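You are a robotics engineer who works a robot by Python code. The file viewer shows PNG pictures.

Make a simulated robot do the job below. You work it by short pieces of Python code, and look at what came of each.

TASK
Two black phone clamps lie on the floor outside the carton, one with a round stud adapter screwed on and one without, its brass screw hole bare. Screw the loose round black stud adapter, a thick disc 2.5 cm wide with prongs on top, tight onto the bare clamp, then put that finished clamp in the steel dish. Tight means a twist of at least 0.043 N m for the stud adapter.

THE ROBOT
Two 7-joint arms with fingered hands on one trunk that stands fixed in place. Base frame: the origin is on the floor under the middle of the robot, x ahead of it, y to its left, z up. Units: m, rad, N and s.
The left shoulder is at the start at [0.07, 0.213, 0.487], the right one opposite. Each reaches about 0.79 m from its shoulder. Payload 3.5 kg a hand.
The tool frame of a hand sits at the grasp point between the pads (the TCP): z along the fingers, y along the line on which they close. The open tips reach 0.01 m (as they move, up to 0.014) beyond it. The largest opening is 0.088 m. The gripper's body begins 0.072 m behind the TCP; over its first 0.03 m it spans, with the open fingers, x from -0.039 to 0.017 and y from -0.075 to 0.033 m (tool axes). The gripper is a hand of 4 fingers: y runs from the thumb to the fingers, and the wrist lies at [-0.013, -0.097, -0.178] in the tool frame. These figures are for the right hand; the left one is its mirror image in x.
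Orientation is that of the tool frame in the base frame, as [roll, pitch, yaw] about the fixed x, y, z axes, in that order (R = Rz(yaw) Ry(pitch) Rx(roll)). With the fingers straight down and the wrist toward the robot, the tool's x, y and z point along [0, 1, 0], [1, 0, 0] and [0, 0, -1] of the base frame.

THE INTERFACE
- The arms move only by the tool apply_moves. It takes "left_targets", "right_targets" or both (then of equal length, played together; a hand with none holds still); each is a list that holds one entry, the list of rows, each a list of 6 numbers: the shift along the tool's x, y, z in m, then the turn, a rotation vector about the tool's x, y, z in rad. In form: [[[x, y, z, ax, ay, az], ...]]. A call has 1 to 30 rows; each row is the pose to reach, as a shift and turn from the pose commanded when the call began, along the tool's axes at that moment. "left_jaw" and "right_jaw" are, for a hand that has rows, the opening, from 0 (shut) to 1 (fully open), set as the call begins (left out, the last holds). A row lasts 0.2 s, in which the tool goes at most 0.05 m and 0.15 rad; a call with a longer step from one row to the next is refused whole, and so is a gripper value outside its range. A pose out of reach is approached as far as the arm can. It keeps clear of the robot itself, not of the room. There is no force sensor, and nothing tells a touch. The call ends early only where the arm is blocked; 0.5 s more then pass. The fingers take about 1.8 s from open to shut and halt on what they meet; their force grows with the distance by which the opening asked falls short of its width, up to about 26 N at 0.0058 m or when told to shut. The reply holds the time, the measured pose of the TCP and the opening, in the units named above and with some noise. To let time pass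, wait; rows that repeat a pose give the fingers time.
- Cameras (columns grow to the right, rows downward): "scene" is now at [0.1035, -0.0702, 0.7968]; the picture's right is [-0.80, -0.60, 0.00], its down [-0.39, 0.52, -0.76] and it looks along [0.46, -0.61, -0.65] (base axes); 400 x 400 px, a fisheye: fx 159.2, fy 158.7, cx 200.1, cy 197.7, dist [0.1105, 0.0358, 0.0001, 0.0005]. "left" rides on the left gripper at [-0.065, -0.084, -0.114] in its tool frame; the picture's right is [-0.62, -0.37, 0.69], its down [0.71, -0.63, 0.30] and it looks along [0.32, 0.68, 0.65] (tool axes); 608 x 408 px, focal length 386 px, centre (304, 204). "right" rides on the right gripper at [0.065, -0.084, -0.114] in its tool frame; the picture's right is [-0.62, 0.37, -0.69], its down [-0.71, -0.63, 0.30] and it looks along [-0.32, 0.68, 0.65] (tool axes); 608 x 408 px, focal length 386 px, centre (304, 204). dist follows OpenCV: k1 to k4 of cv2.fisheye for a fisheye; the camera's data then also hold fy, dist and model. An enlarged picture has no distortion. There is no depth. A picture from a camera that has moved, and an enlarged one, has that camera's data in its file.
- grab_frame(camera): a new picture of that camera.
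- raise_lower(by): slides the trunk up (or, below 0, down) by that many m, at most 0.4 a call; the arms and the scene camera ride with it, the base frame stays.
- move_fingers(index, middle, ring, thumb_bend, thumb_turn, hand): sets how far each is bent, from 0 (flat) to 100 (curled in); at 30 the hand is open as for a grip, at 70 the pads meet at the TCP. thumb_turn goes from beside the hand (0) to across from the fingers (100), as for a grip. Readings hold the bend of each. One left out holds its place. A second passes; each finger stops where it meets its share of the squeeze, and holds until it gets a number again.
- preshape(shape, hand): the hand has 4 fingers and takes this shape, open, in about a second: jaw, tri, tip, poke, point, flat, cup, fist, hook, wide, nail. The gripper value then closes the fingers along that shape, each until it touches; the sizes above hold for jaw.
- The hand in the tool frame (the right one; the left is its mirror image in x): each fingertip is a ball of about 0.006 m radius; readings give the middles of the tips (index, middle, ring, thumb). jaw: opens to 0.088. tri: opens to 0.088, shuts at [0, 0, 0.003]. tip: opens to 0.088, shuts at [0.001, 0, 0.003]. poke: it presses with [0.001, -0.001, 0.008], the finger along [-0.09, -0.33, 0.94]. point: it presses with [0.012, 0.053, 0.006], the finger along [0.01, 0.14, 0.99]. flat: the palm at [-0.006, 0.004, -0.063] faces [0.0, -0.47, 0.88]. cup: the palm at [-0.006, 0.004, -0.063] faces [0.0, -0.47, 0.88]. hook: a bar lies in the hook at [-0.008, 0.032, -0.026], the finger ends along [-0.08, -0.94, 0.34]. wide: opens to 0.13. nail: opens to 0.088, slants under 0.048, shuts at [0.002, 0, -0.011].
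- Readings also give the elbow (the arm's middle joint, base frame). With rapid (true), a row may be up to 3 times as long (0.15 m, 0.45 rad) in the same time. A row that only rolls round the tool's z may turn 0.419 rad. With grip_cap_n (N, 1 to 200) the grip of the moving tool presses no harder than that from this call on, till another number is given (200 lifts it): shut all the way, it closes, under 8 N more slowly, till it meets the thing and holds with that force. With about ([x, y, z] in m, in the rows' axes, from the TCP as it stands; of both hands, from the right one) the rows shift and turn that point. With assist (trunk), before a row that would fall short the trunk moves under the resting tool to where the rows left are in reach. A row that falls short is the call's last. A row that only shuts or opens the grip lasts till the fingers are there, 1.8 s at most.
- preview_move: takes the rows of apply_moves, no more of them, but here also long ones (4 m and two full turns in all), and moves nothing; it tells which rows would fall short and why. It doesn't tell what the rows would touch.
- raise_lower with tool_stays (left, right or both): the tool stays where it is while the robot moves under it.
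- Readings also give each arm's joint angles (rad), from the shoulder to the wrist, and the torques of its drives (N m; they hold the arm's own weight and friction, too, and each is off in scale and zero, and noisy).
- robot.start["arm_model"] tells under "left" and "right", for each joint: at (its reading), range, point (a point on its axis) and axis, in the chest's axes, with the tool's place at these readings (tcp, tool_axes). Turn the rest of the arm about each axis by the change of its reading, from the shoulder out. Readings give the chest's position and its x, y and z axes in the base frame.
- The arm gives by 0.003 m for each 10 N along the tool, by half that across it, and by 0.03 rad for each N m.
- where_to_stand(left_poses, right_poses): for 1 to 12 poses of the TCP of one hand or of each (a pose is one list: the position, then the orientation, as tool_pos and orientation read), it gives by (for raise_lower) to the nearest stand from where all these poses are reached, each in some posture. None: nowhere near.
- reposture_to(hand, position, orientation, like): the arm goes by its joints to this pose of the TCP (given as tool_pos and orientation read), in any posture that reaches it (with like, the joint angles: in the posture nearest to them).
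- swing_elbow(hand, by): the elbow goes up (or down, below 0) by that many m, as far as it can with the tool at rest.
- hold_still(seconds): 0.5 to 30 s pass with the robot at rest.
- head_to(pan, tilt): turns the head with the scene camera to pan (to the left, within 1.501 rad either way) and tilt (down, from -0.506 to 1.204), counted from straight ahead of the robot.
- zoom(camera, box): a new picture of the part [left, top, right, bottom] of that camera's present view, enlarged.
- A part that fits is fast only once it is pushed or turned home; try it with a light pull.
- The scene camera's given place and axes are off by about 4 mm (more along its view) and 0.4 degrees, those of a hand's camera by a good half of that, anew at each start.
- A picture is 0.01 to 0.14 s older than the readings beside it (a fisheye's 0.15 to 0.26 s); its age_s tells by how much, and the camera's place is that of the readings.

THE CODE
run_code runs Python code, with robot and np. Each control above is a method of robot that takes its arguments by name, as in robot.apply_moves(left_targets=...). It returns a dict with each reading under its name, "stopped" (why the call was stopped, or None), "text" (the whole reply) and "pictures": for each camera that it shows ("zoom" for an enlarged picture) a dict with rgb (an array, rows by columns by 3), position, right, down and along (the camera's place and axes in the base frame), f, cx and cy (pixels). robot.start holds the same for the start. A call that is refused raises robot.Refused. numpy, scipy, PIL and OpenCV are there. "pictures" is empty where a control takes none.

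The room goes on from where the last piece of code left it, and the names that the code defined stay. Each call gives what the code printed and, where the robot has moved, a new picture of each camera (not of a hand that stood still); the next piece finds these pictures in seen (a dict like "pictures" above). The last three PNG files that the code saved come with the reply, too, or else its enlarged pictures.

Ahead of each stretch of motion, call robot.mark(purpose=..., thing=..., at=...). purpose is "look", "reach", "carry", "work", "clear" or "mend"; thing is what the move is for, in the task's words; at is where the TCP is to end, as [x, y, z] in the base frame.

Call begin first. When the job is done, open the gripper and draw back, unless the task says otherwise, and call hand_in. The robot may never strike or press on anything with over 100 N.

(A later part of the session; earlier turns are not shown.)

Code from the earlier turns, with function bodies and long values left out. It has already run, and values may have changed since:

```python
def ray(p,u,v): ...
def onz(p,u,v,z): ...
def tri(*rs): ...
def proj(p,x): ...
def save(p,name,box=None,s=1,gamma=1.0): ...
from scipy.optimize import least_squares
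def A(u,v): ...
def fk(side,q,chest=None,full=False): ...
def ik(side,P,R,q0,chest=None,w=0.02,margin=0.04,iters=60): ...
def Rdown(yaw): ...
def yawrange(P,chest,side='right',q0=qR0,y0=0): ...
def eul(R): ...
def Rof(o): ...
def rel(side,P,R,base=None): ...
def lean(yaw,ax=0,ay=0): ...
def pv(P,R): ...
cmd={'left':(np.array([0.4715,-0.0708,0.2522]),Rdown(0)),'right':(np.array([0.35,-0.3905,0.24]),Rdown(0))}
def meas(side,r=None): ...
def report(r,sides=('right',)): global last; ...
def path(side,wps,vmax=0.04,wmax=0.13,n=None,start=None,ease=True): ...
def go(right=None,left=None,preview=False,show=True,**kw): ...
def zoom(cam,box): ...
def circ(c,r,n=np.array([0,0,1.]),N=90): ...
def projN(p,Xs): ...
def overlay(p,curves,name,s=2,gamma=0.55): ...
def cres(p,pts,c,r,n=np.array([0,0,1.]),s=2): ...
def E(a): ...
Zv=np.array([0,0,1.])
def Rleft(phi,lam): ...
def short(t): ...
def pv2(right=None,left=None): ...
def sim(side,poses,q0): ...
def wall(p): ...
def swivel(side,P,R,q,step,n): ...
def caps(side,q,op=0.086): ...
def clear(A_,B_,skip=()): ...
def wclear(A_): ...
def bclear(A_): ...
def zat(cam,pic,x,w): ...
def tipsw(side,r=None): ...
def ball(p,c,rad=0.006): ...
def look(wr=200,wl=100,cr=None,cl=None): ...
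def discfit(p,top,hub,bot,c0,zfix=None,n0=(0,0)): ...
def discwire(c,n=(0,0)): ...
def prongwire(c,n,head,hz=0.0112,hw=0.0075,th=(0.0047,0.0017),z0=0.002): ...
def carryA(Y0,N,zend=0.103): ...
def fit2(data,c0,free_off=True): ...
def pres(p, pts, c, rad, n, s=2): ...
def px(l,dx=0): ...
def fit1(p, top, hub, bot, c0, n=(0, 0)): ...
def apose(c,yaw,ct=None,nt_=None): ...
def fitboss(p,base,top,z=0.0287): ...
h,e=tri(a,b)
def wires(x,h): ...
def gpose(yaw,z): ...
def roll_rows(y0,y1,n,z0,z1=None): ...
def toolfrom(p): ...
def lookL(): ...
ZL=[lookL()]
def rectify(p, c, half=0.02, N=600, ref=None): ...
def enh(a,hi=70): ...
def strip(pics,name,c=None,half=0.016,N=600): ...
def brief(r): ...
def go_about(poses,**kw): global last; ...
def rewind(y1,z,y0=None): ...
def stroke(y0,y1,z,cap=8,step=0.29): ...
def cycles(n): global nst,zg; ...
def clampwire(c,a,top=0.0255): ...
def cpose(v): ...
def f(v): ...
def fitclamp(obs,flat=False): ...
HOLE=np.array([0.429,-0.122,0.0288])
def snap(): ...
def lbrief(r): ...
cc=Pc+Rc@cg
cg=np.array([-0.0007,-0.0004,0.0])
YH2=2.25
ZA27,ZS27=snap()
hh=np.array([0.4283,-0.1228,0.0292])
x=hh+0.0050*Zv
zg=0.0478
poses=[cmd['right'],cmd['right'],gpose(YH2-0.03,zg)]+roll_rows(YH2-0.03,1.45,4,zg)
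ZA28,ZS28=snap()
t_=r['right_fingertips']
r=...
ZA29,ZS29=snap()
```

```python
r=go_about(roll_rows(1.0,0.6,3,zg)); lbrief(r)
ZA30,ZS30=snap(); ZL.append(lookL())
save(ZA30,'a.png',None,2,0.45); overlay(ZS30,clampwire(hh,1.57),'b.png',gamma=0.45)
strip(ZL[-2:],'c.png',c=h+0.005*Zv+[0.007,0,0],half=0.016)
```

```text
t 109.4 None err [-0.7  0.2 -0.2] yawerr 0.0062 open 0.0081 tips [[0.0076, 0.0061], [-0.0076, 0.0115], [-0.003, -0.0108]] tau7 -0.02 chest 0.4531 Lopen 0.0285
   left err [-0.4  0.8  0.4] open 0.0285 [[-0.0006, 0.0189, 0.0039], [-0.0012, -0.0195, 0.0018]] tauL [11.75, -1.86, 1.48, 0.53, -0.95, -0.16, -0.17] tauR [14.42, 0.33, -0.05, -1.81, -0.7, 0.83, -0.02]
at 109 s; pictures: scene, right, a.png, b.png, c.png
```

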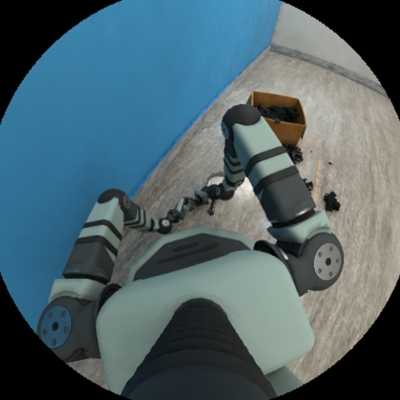

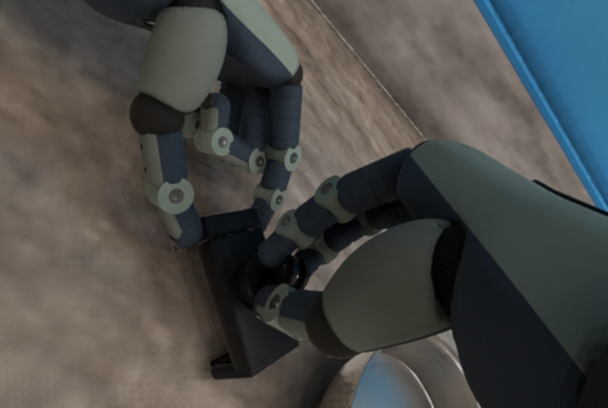

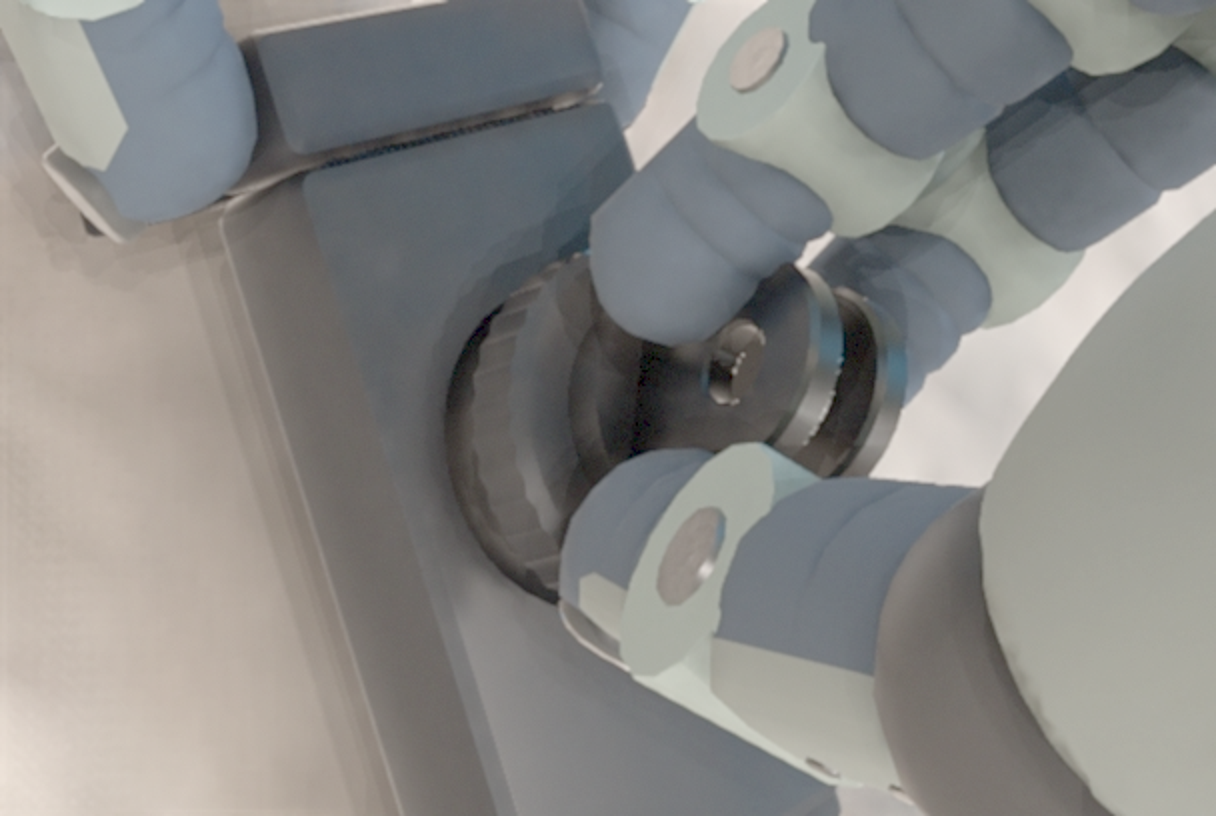

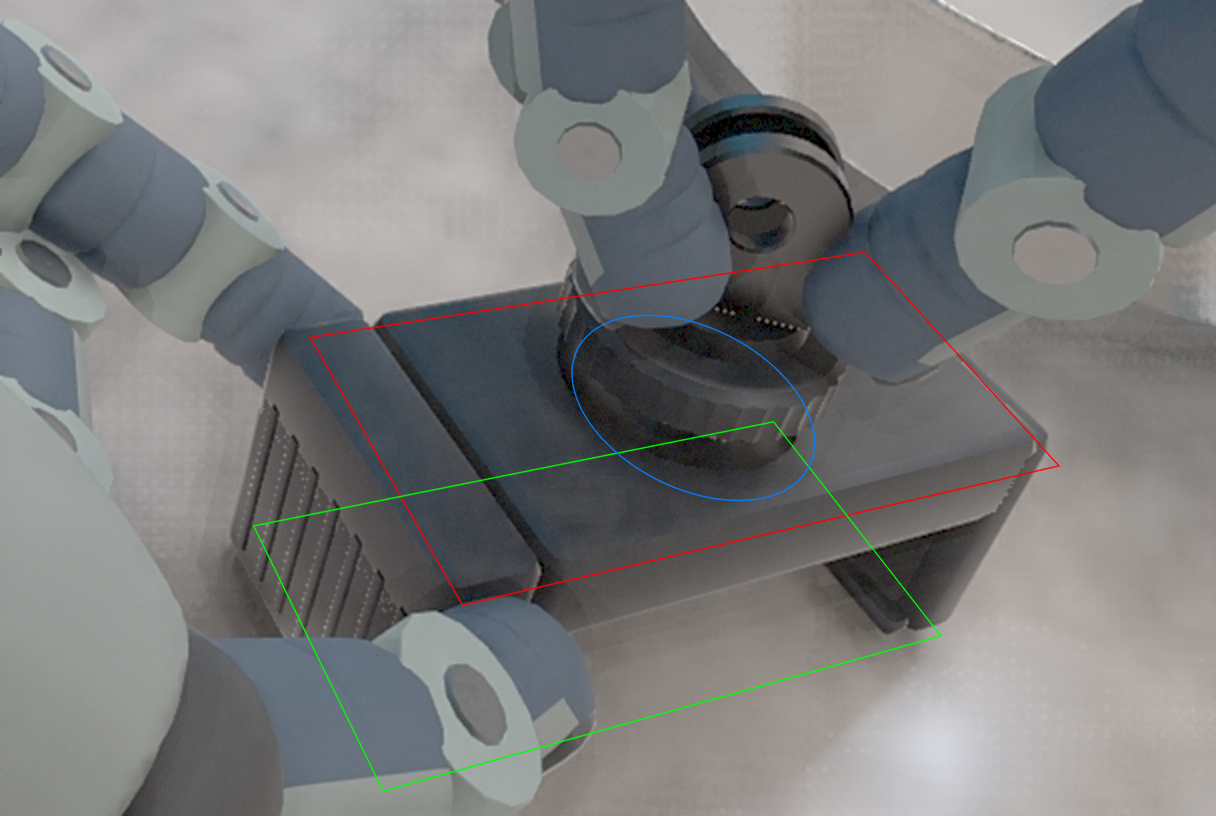

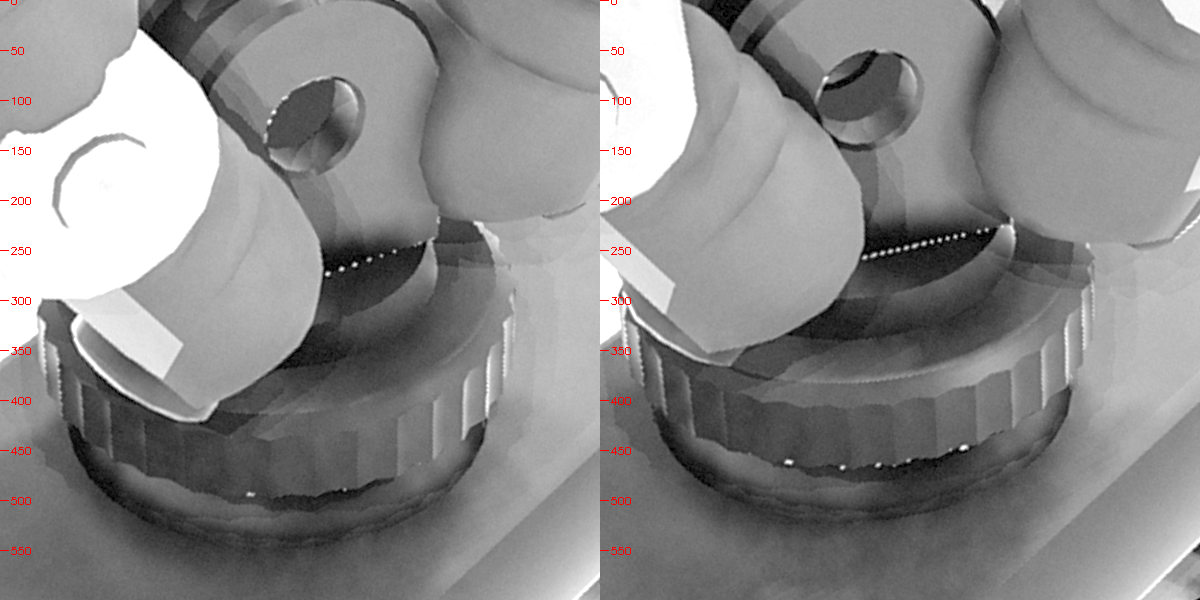

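```python
AX=np.array([0.4285,-0.1218,0]); zg=0.0480; YH2=2.5
t=pv2([gpose(y,zg) for y in (1.0,1.4,1.8,2.2,2.5)]); print(t)
if 'every row' in t:
    r=rewind(YH2,zg,0.6); lbrief(r)
    ZA31,ZS31=snap()
    ZA31b=zat('right',robot.grab_frame(camera='right')['pictures']['right'],HOLE+[0,0,0.012],130)
    hh=np.array([0.4285,-0.1213,0.0292]); x=hh+0.0046*Zv
    overlay(ZA31b,wires(x,hh)[:4]+prongwire(x,(0,0),YH2,hz=0.0116,th=(0.0042,)),'a.png',gamma=0.45); overlay(ZS31,clampwire(hh,1.57),'b.png',gamma=0.45)
    save(ZA31,'c.png',None,2,0.45)
```

```text
every row is in reach
  t 112.3 None err [-0.6 -0.6  0.5] yawerr 0.0034 open 0.0257 tips [[0.0067, 0.0192], [-0.0067, 0.0188], [0.0008, -0.0203]] tau7 0.02 chest 0.4531 Lopen 0.0257
   left err [-0.8  0.8  0.3] open 0.0257 [[-0.001, 0.0179, 0.0043], [-0.0006, -0.0212, 0.0025]] tauL [11.95, -1.57, 1.43, -0.32, -1.13, 0.16, -0.14] tauR [15.25, -0.02, -0.56, -2.95, -0.82, -0.03, 0.02]
at 112 s; pictures: scene, right, a.png, b.png, c.png
```

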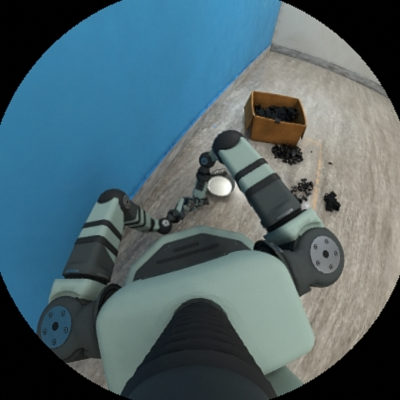

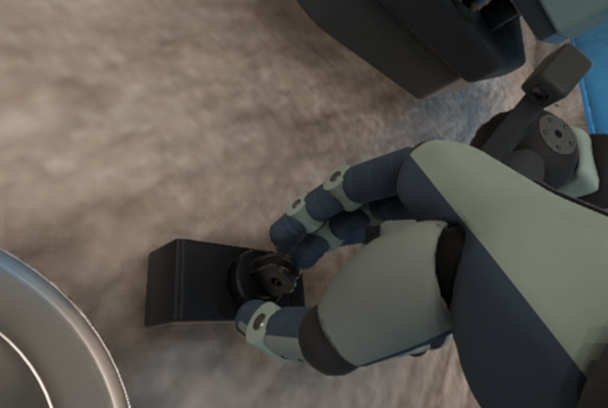

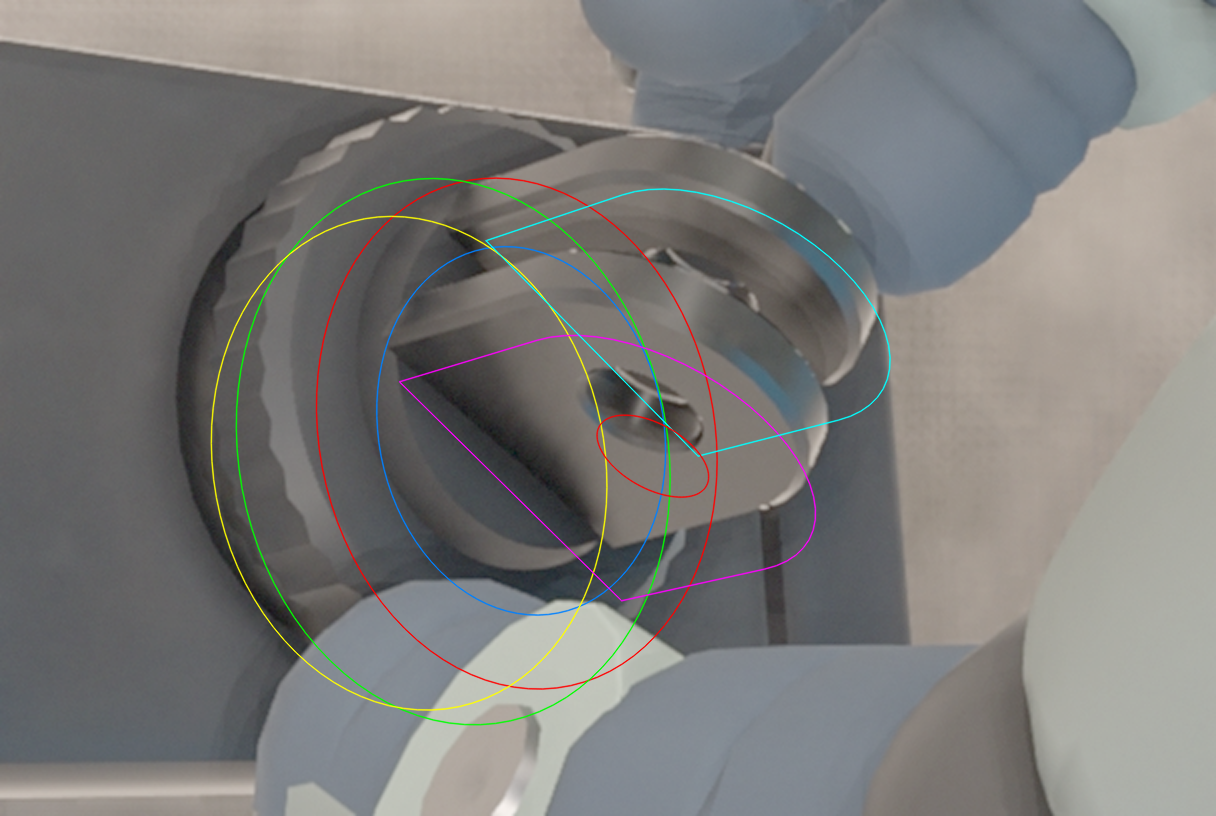

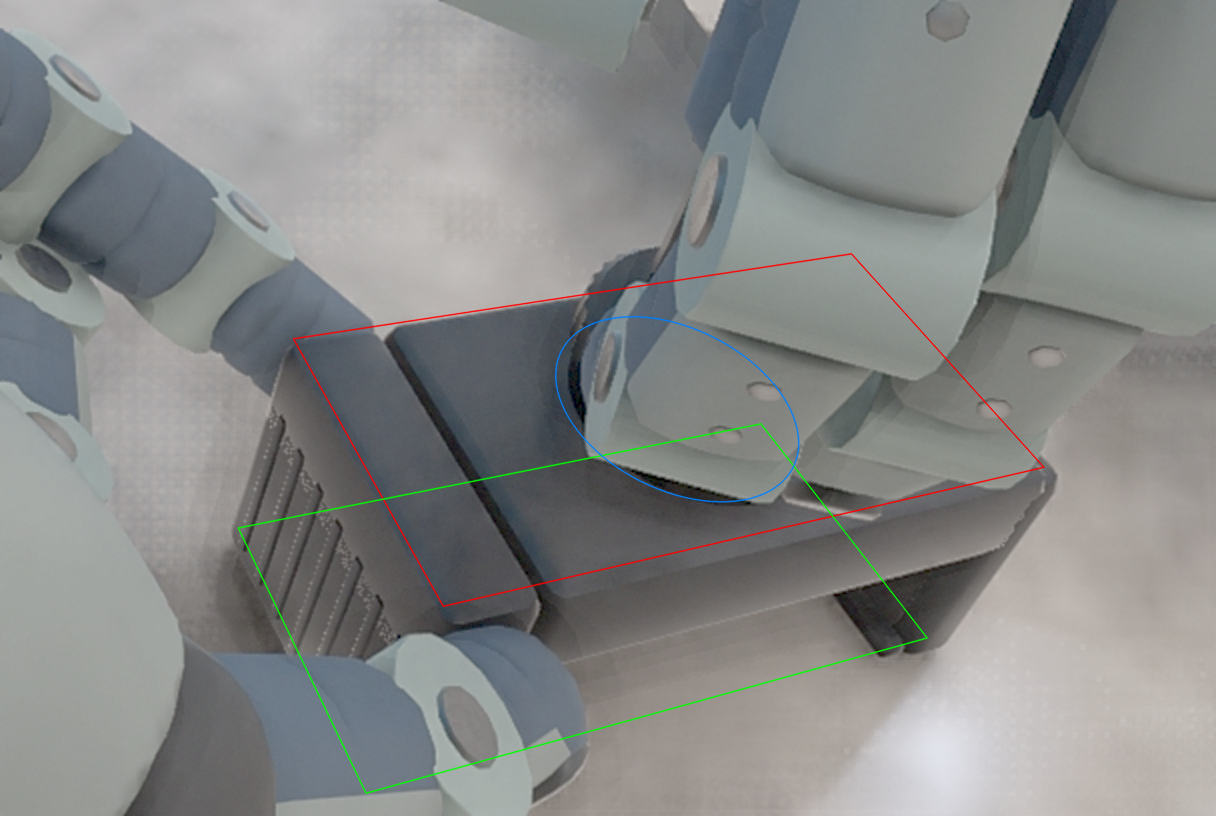

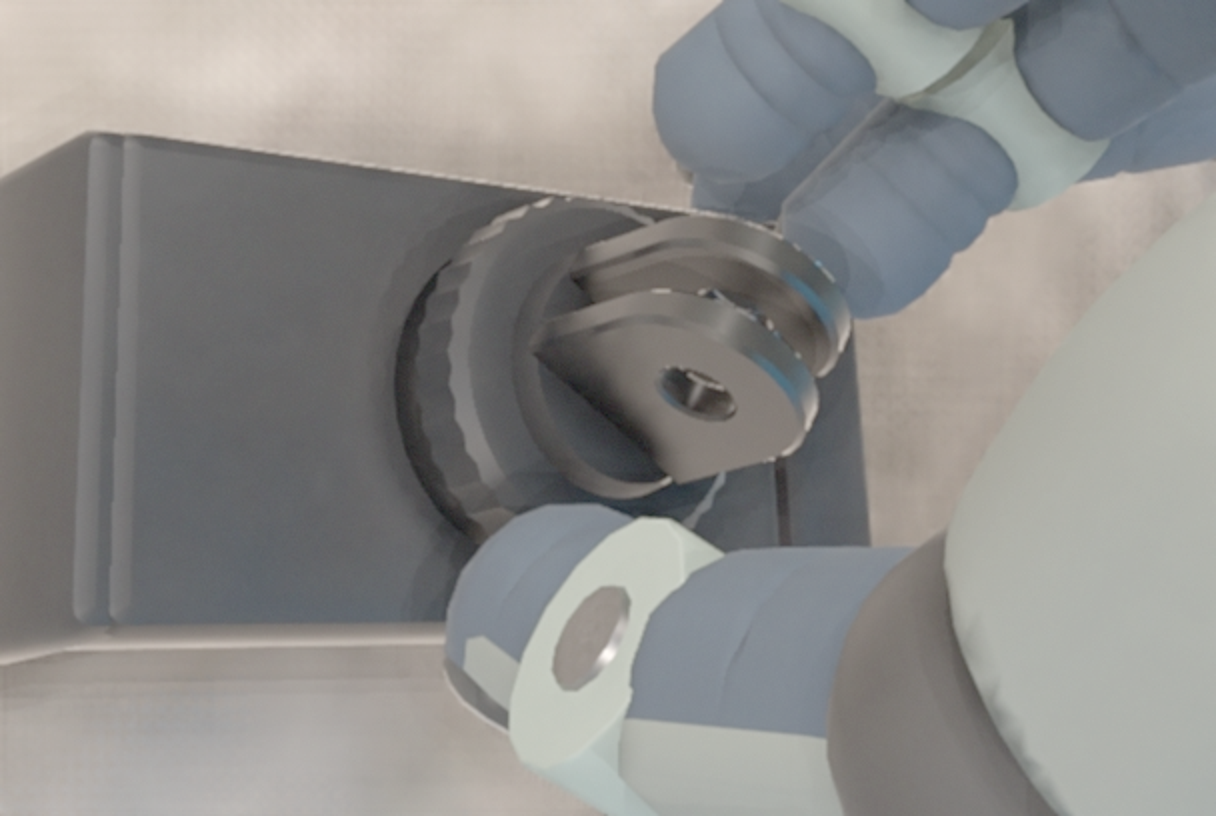

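```python
P,R=toolfrom(ZA31b); print(P.round(4),cmd['right'][0].round(4))
for zz in (0.0447,0.0454,0.0461):
    cpr=onz(ZA31b,642/2,408/2,zz)+0.0042*E(2.52); print(zz,(R.T@(cpr-P)).round(4))
def heading(p,a,b,z):
    d=onz(p,a[0]/2,a[1]/2,z)-onz(p,b[0]/2,b[1]/2,z); return np.arctan2(d[1],d[0])
print('prong',(heading(ZA31b,(394,347),(612,546),0.036)-np.pi/2)%np.pi,'clamp',heading(ZA31,(700,213),(135,137),0.026),heading(ZA31,(440,622),(130,620),0.026))
cpr=onz(ZA31b,642/2,408/2,0.0454)+0.0042*E(2.52); ctool=R.T@(cpr-P)
want=np.array([-0.0012,0.0005]); sh=np.r_[(ctool[:2]-want)*0.8,0]; print('shift',sh)
Pc,Rc=cmd['right']
r=go(right=[(Pc+Rc@sh,Rc)],show=False)
r=go(right=[cmd['right']]*2,right_jaw=0.0,grip_cap_n=10); lbrief(r)
ZA32,ZS32=snap(); R32=r
save(ZA32,'a.png',None,2,0.45); overlay(ZS32,clampwire(hh,1.57),'b.png',gamma=0.45)
```

```text
[ 0.4277 -0.1234  0.0477] [ 0.4278 -0.1221  0.048 ]
0.0447 [-0.001   0.0024  0.003 ]
0.0454 [-0.0006  0.002   0.0023]
0.0461 [-0.0002  0.0015  0.0016]
prong 2.543287962790278 clamp 1.5851204364774822 1.56628696572047
shift [0.00047361 0.00116895 0.        ]
t 114.6 stopped None chest [0.001, 0.0003, 0.4531]
right pos [ 0.425  -0.1213  0.0485] err mm [-1.5  0.5  0.5] rot err [-0.0025  0.0051 -0.0016] open 0.0032 bend [70.0, 68.0, 99.0, 66.0, 100.0]
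  tips [[0.0073, 0.0032, 0.0034], [-0.0067, 0.007, 0.0043], [-0.021, -0.0055, -0.0511], [0.0001, -0.0099, 0.0021]] 
  q [1.62, -0.169, -0.391, 1.112, -1.18, -0.707, -1.717] tau [15.87, 0.96, -0.89, -3.19, -0.74, 0.1, -0.01]
   left err [-0.8  0.7  0.2] open 0.0257 [[-0.001, 0.0179, 0.0043], [-0.0009, -0.0209, 0.0027]] tauL [12.19, -1.46, 1.35, 0.09, -1.1, 0.09, -0.11] tauR [15.87, 0.96, -0.89, -3.19, -0.74, 0.1, -0.01]
at 115 s; pictures: scene, right, a.png, b.png
```

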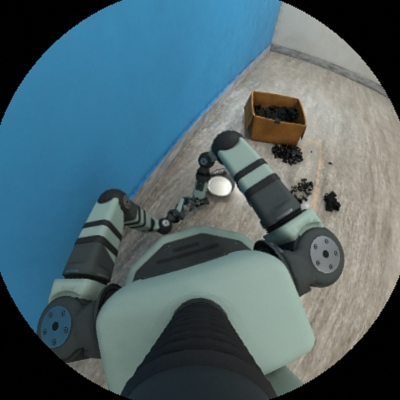

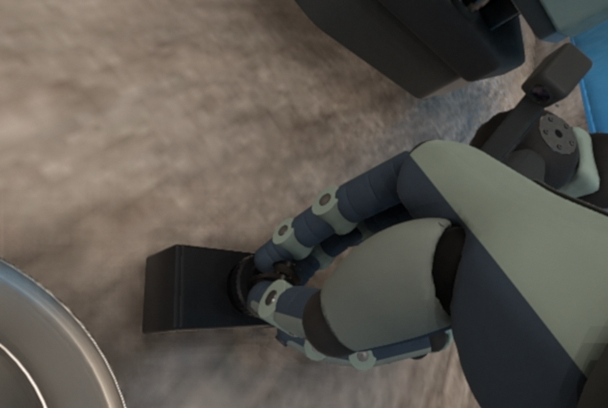

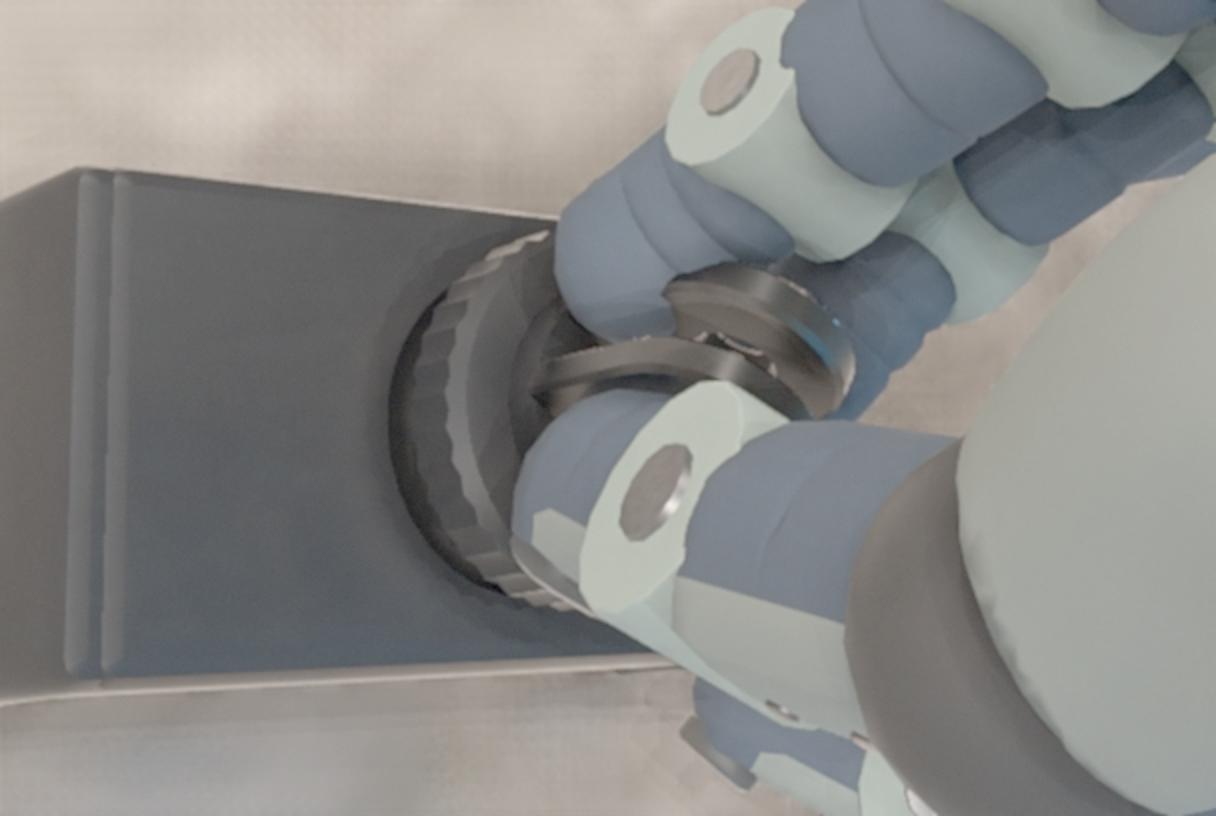

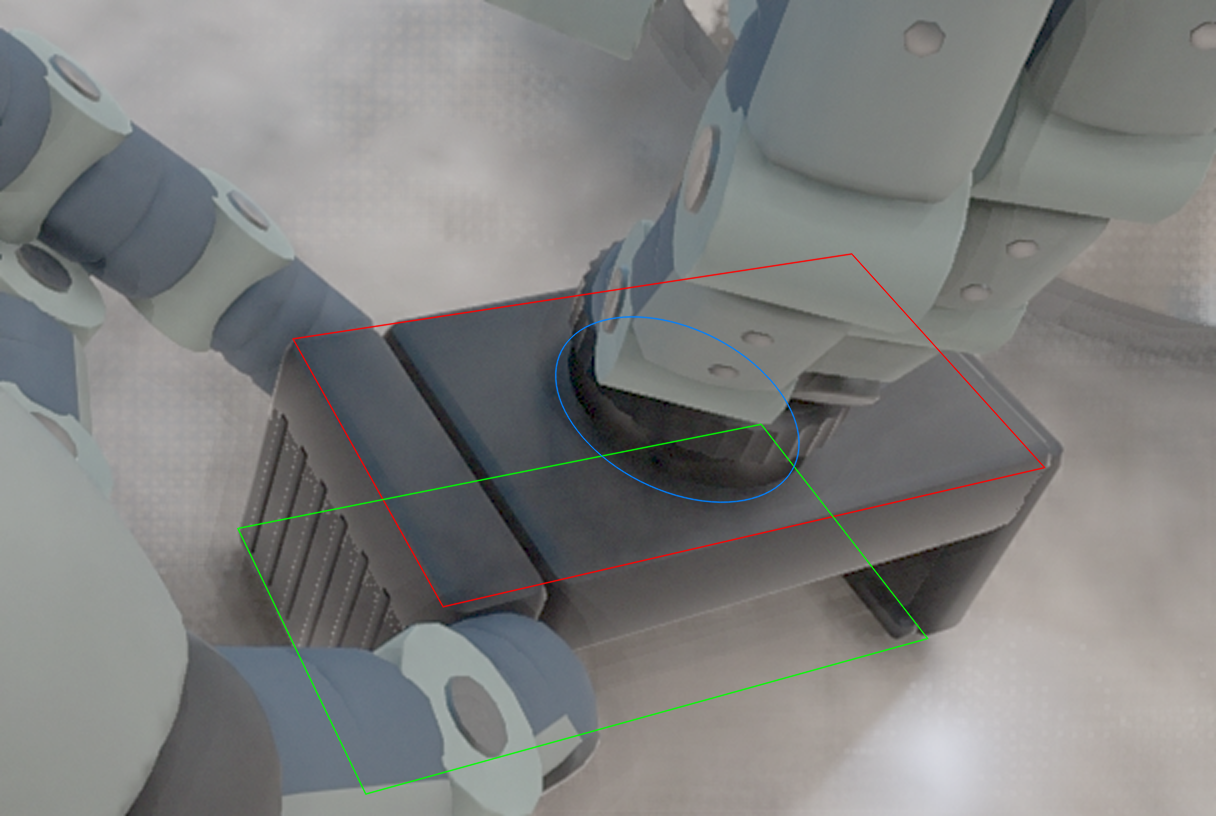

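```python
Pc,Rc=cmd['right']; cg=np.array([-0.0015,-0.0012,0.0]); cc=Pc+Rc@cg; print(cc)
r=go_about([(cc-Rdown(y)@cg,Rdown(y)) for y in (2.4,2.28,2.15)]); lbrief(r)
ZA33,ZS33=snap(); R33=r
save(ZA33,'a.png',None,2,0.45); overlay(ZS33,clampwire(hh,1.57),'b.png',gamma=0.45)
```

```text
[ 0.42839976 -0.12131771  0.048     ]
  t 115.7 None err [1.  0.5 0. ] yawerr -0.0006 open 0.0033 tips [[0.0073, 0.0032], [-0.0081, 0.0075], [-0.0008, -0.0105]] tau7 0.0 chest 0.453 Lopen 0.0261
   left err [-0.9  0.7  0.1] open 0.0261 [[-0.0009, 0.018, 0.0042], [0.0, -0.0211, 0.0013]] tauL [12.41, -1.03, 1.4, 0.16, -1.13, 0.15, -0.14] tauR [15.28, 0.75, -0.63, -2.69, -0.93, 0.16, 0.0]
at 116 s; pictures: scene, right, a.png, b.png
```

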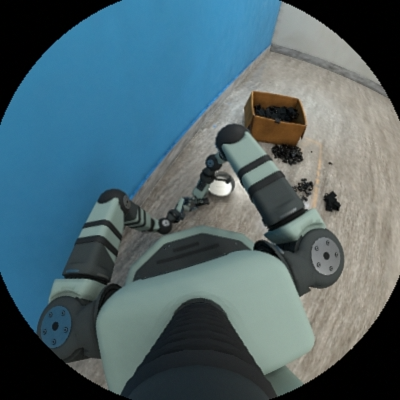

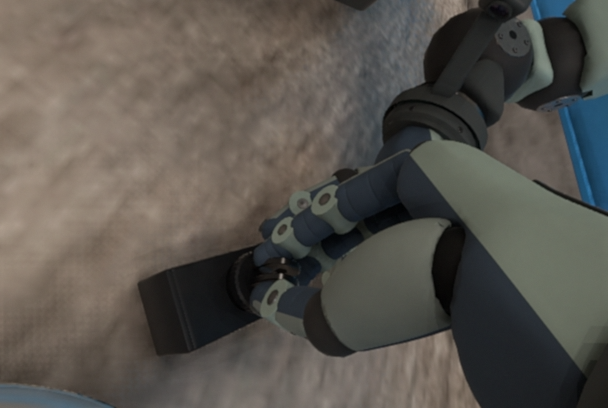

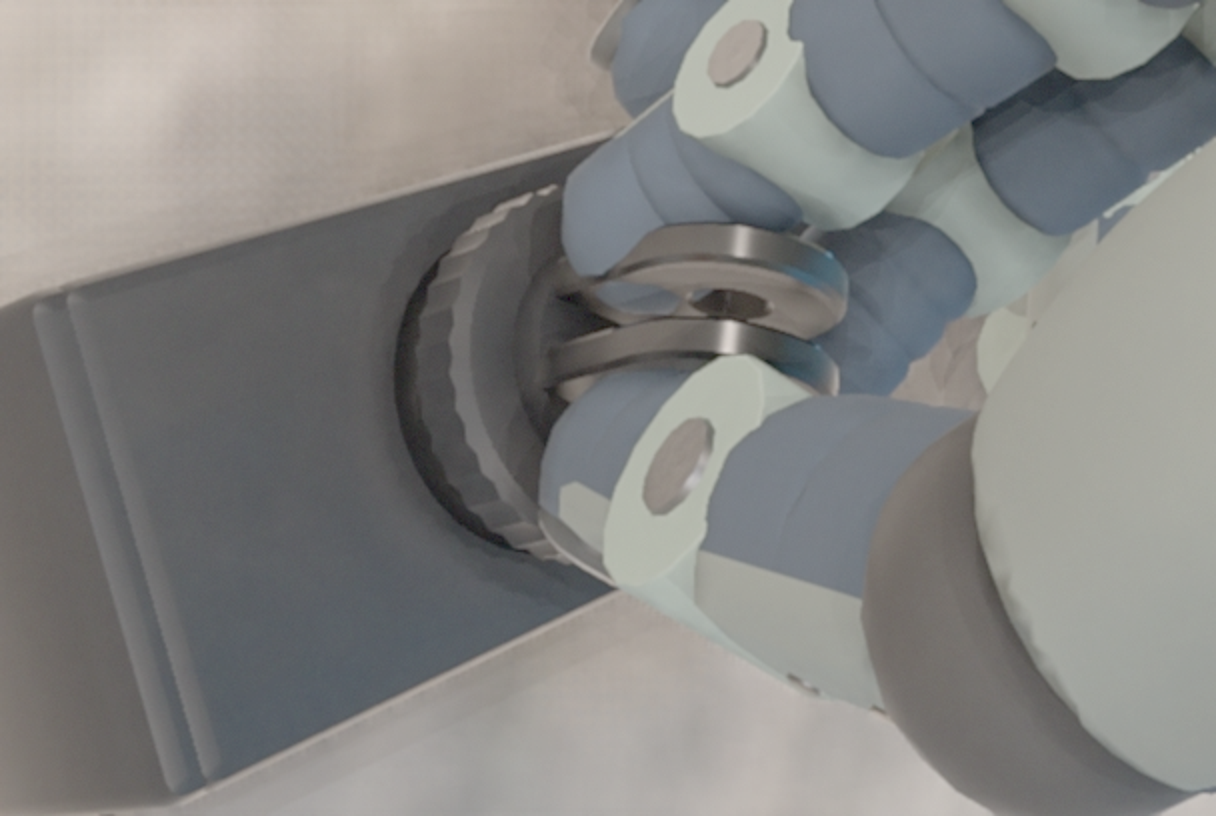

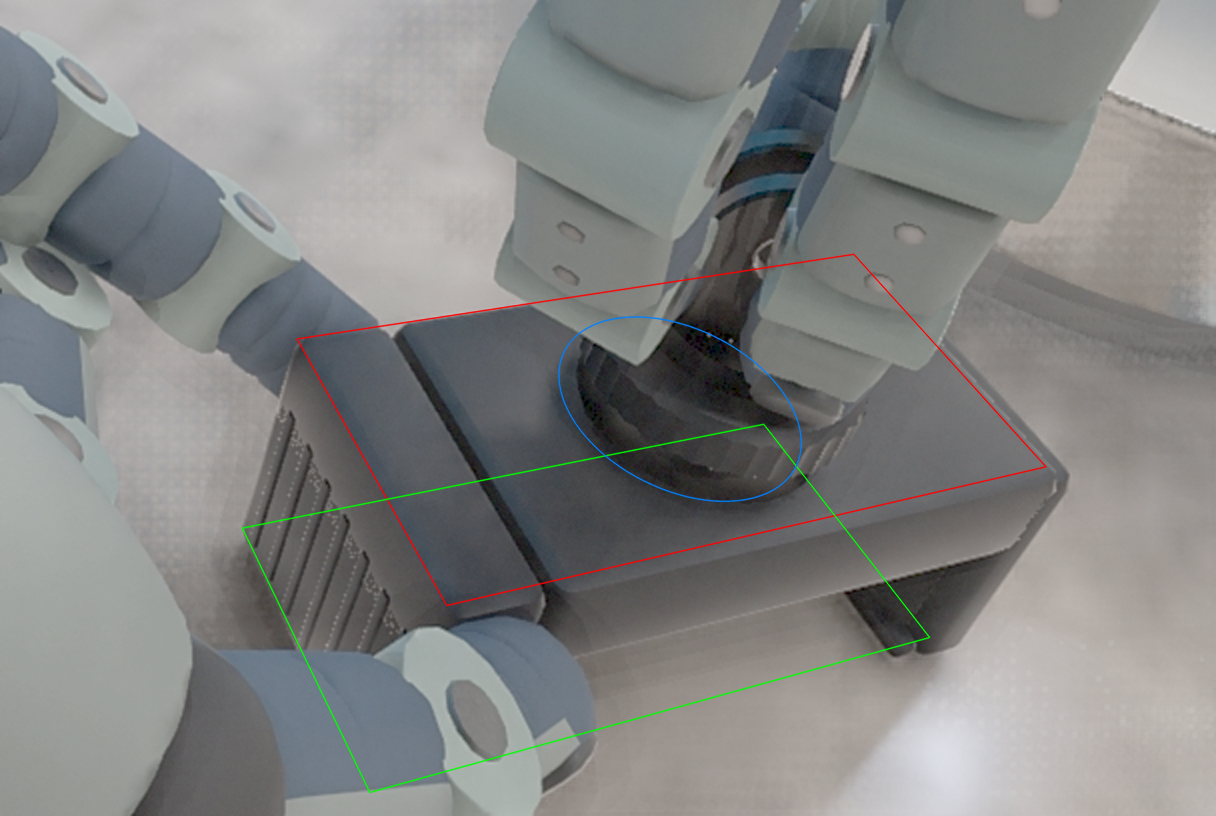

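```python
print('before',heading(ZA31,(570,278),(533,353),0.036)%np.pi,'after',heading(ZA33,(557,293),(548,392),0.036)%np.pi)
print('clamp after',heading(ZA33,(600,137),(75,292),0.026),heading(ZA33,(600,590),(225,775),0.026))
Hh=robot.grab_frame(camera='right')['pictures']['right']; ZA33b=zat('right',Hh,HOLE+[0,0,0.012],110)
def fitprong(p,pts,x0,hd0):
    # pts: named features -> fit lateral place and heading
    def model(v):
        u=E(v[2]); w=np.cross(Zv,u); c=np.array([v[0],v[1],x0[2]])
        return {'nb':c-0.0042*u+0.0071*w+0.002*Zv,'fb':c+0.0015*u+0.0071*w+0.002*Zv,'fh':c+0.0015*u+0.0116*Zv,'nh':c-0.0042*u+0.0116*Zv,'nb2':c-0.0042*u-0.0071*w+0.002*Zv}
    s=least_squares(lambda v: np.concatenate([proj(p,model(v)[k])*2-np.array(uv) for k,uv in pts.items()]),[x0[0],x0[1],hd0],x_scale=[.001,.001,.05]); return s.x,np.abs(s.fun).max()
print(fitprong(ZA31,{'nb':(533,353),'fb':(570,278),'nh':(698,393),'nb2':(678,483)},x,2.5))
v,e=fitprong(ZA33,{'nb':(548,392),'fb':(557,293),'fh':(730,303)},x,2.4); print(v,e)
xx=np.array([v[0],v[1],x[2]])
overlay(ZA33b,prongwire(xx,(0,0),v[2],hz=0.0116,th=(0.0042,))+prongwire(xx,(0,0),v[2],hz=0.0116,th=(0.0015,))[:2],'a.png',gamma=0.45)
```

```text
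before 2.596577771674222 after 2.643221474252271
clamp after 1.5740087960272071 1.5745402929203527
(array([ 0.42627748, -0.12187413,  2.54119559]), np.float64(8.31767197277884))
[ 0.42552826 -0.1198286   2.61045761] 9.292301881696574
at 116 s; pictures: a.png
```

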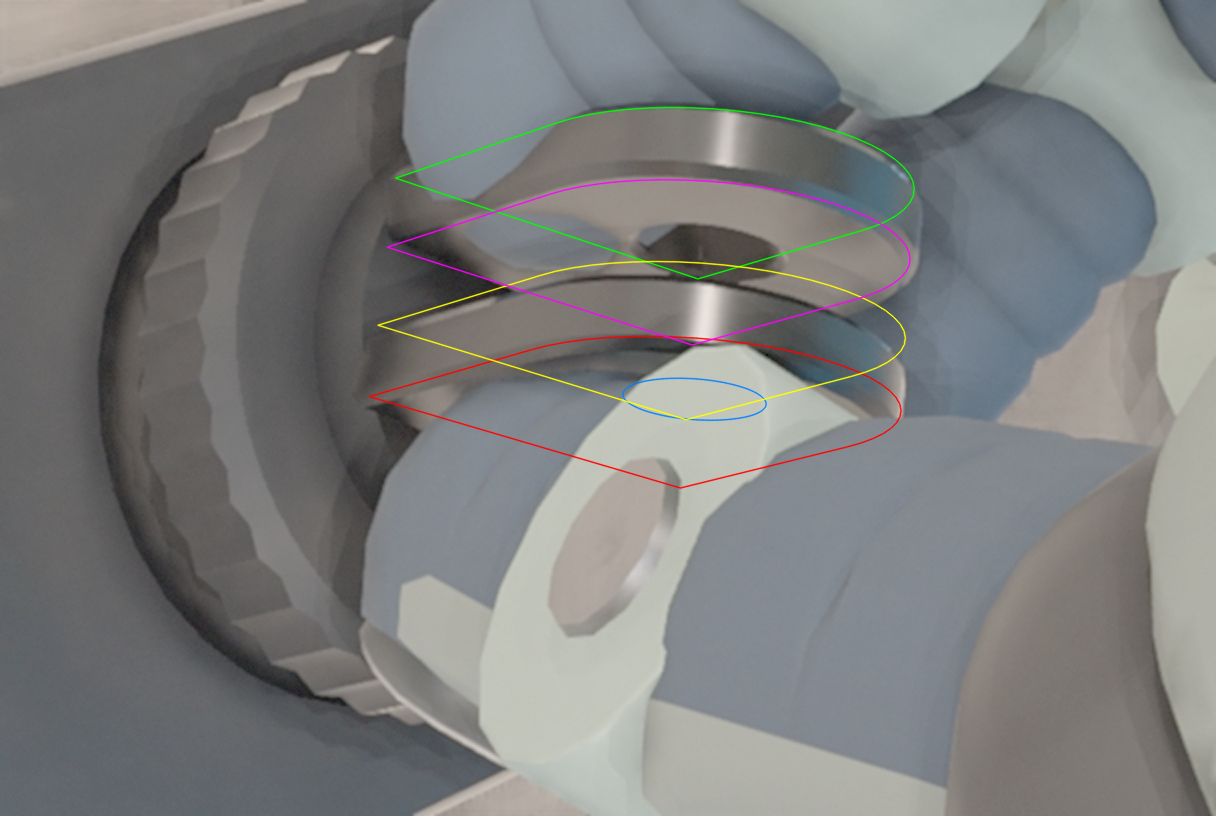

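```python
AX=np.array([0.4283,-0.1216,0]); cg=np.array([-0.0003,-0.0007,0.0])
robot.mark(purpose='work',thing='stud adapter (tighten by its knurled rim)',at=[0.428,-0.122,0.038])
poses=[cmd['right']]+[gpose(y,z_) for y,z_ in ((2.05,0.048),(1.7,0.047),(1.35,0.044),(1.1,0.041),(1.05,0.039))]
t=pv2(poses); print(t)
if 'every row' in t:
    r=go_about(poses,right_jaw=0.39); lbrief(r)
    ZA34,ZS34=snap(); tr=tipsw('right'); print(np.round(tr,4))
    hh=np.array([0.4283,-0.1216,0.0292]); x=hh+0.0046*Zv
    overlay(ZA34,wires(x,hh)[:4]+[ball(ZA34,tr[i]) for i in (0,1,3)],'a.png',gamma=0.45); overlay(ZS34,wires(x,hh)[:4]+[ball(ZS34,tr[i]) for i in (0,1,3)],'b.png',gamma=0.45)
```

```text
every row is in reach
Traceback (most recent call last):
  File "code76", line 7, in <module>
    r=go_about(poses,right_jaw=0.39); lbrief(r)
  File "code50", line 13, in go_about
    r=robot.apply_moves(right_targets=[rows],about=[float(v) for v in cg],**kw)
Refused: row 4 steps farther than a row can; nothing moved
at 116 s; pictures: scene
```

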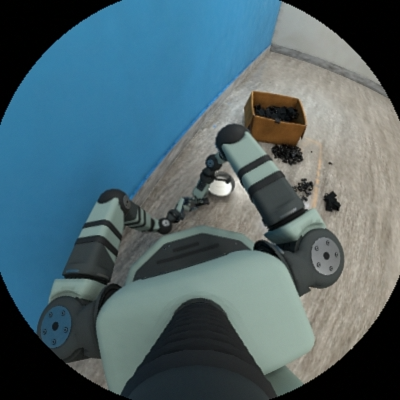

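```python
poses=[cmd['right']]+[gpose(y,z_) for y,z_ in ((2.05,0.048),(1.7,0.048),(1.4,0.048),(1.26,0.045),(1.13,0.0415),(1.05,0.039))]
r=go_about(poses,right_jaw=0.39); lbrief(r)
ZA34,ZS34=snap(); tr=tipsw('right'); print(np.round(tr,4))
hh=np.array([0.4283,-0.1216,0.0292]); x=hh+0.0046*Zv
overlay(ZA34,wires(x,hh)[:4]+[ball(ZA34,tr[i]) for i in (0,1,3)],'a.png',gamma=0.45); overlay(ZS34,wires(x,hh)[:4]+[ball(ZS34,tr[i]) for i in (0,1,3)],'b.png',gamma=0.45)
```

```text
t 118.7 None err [-0.2  0.4  1. ] yawerr -0.0018 open 0.0339 tips [[0.0069, 0.0226], [-0.0081, 0.0231], [0.0003, -0.0234]] tau7 0.02 chest 0.4531 Lopen 0.0262
   left err [-1.   0.8  0.2] open 0.0262 [[0.0, 0.016, 0.0029], [-0.0008, -0.0224, 0.0032]] tauL [12.7, -1.0, 1.42, -0.29, -1.04, 0.21, -0.13] tauR [14.16, 0.43, 0.06, -1.21, -0.87, 0.37, 0.02]
[[ 0.4335 -0.0974  0.0364]
 [ 0.4467 -0.1044  0.037 ]
 [ 0.4432 -0.1362  0.0858]
 [ 0.4163 -0.1405  0.0388]]
at 119 s; pictures: scene, right, a.png, b.png
```

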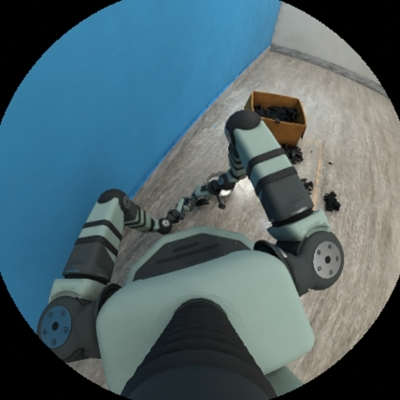

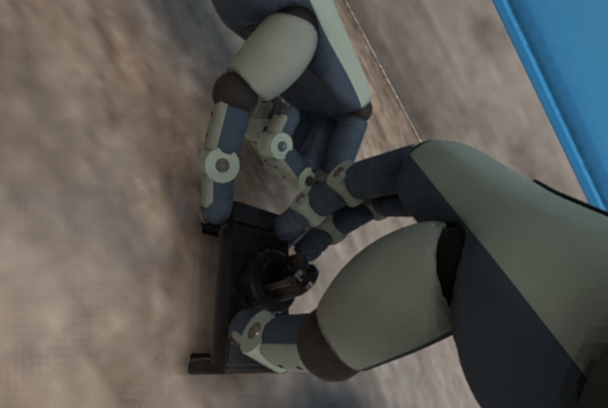

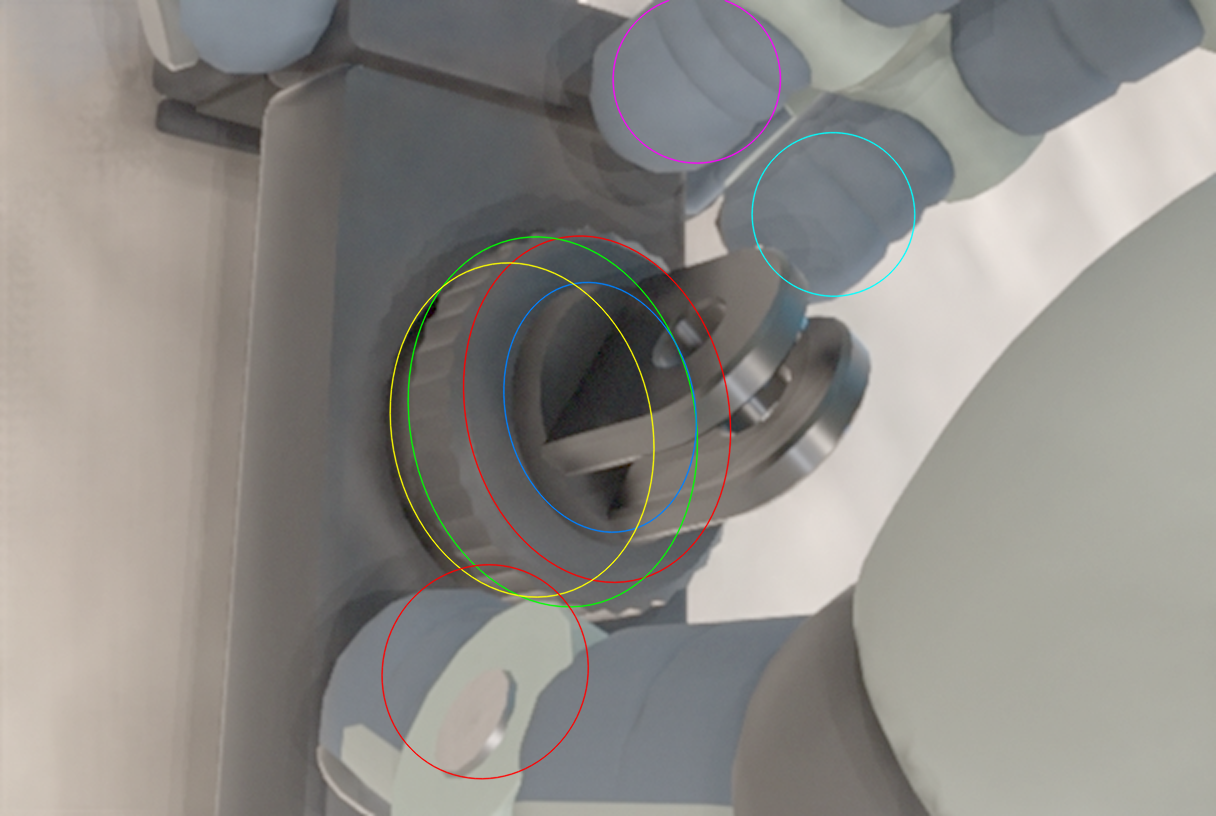

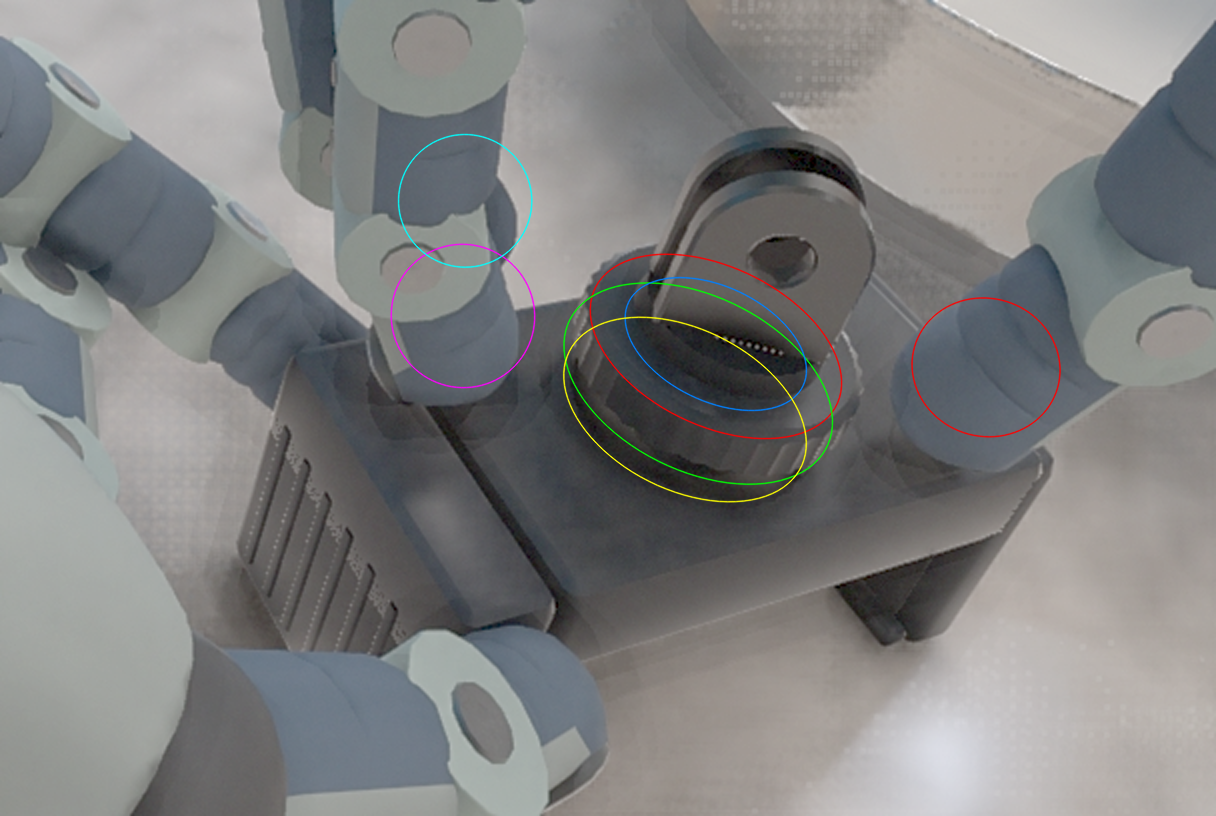

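```python
for nm,a,b in (('index',(676,90),(447,332)),('thumb',(424,692),(965,402)),('near prong hole',None,None)):
    if a: 
        p_,e=tri(ray(ZA34,a[0]/2,a[1]/2),ray(ZS34,b[0]/2,b[1]/2)); print(nm,p_.round(4),np.round(e,4))
p_,e=tri(ray(ZA34,690/2,332/2),ray(ZS34,782/2,262/2)); print('prong hole',p_.round(4),np.round(e,4))
p_,e=tri(ray(ZA34,355/2,62/2),ray(ZS34,560/2,597/2)); print('gap near corner top',p_.round(4),np.round(e,4))
Gg=robot.grab_frame(camera='left')['pictures']['left']; ZS34b=zat('left',Gg,hh+0.006*Zv,170); ZL.append(ZS34b)
save(ZS34b,'a.png',None,2,0.4)
print(heading(ZS34,(818,362),(655,320),0.036)%np.pi)
```

```text
index [ 0.4343 -0.0972  0.0335] [0.0001 0.0001]
thumb [ 0.4162 -0.1413  0.0336] [0.0004 0.0004]
prong hole [ 0.4244 -0.1201  0.047 ] [0. 0.]
gap near corner top [ 0.4123 -0.0989  0.0249] [0. 0.]
1.0167152142422342
at 119 s; pictures: a.png
```

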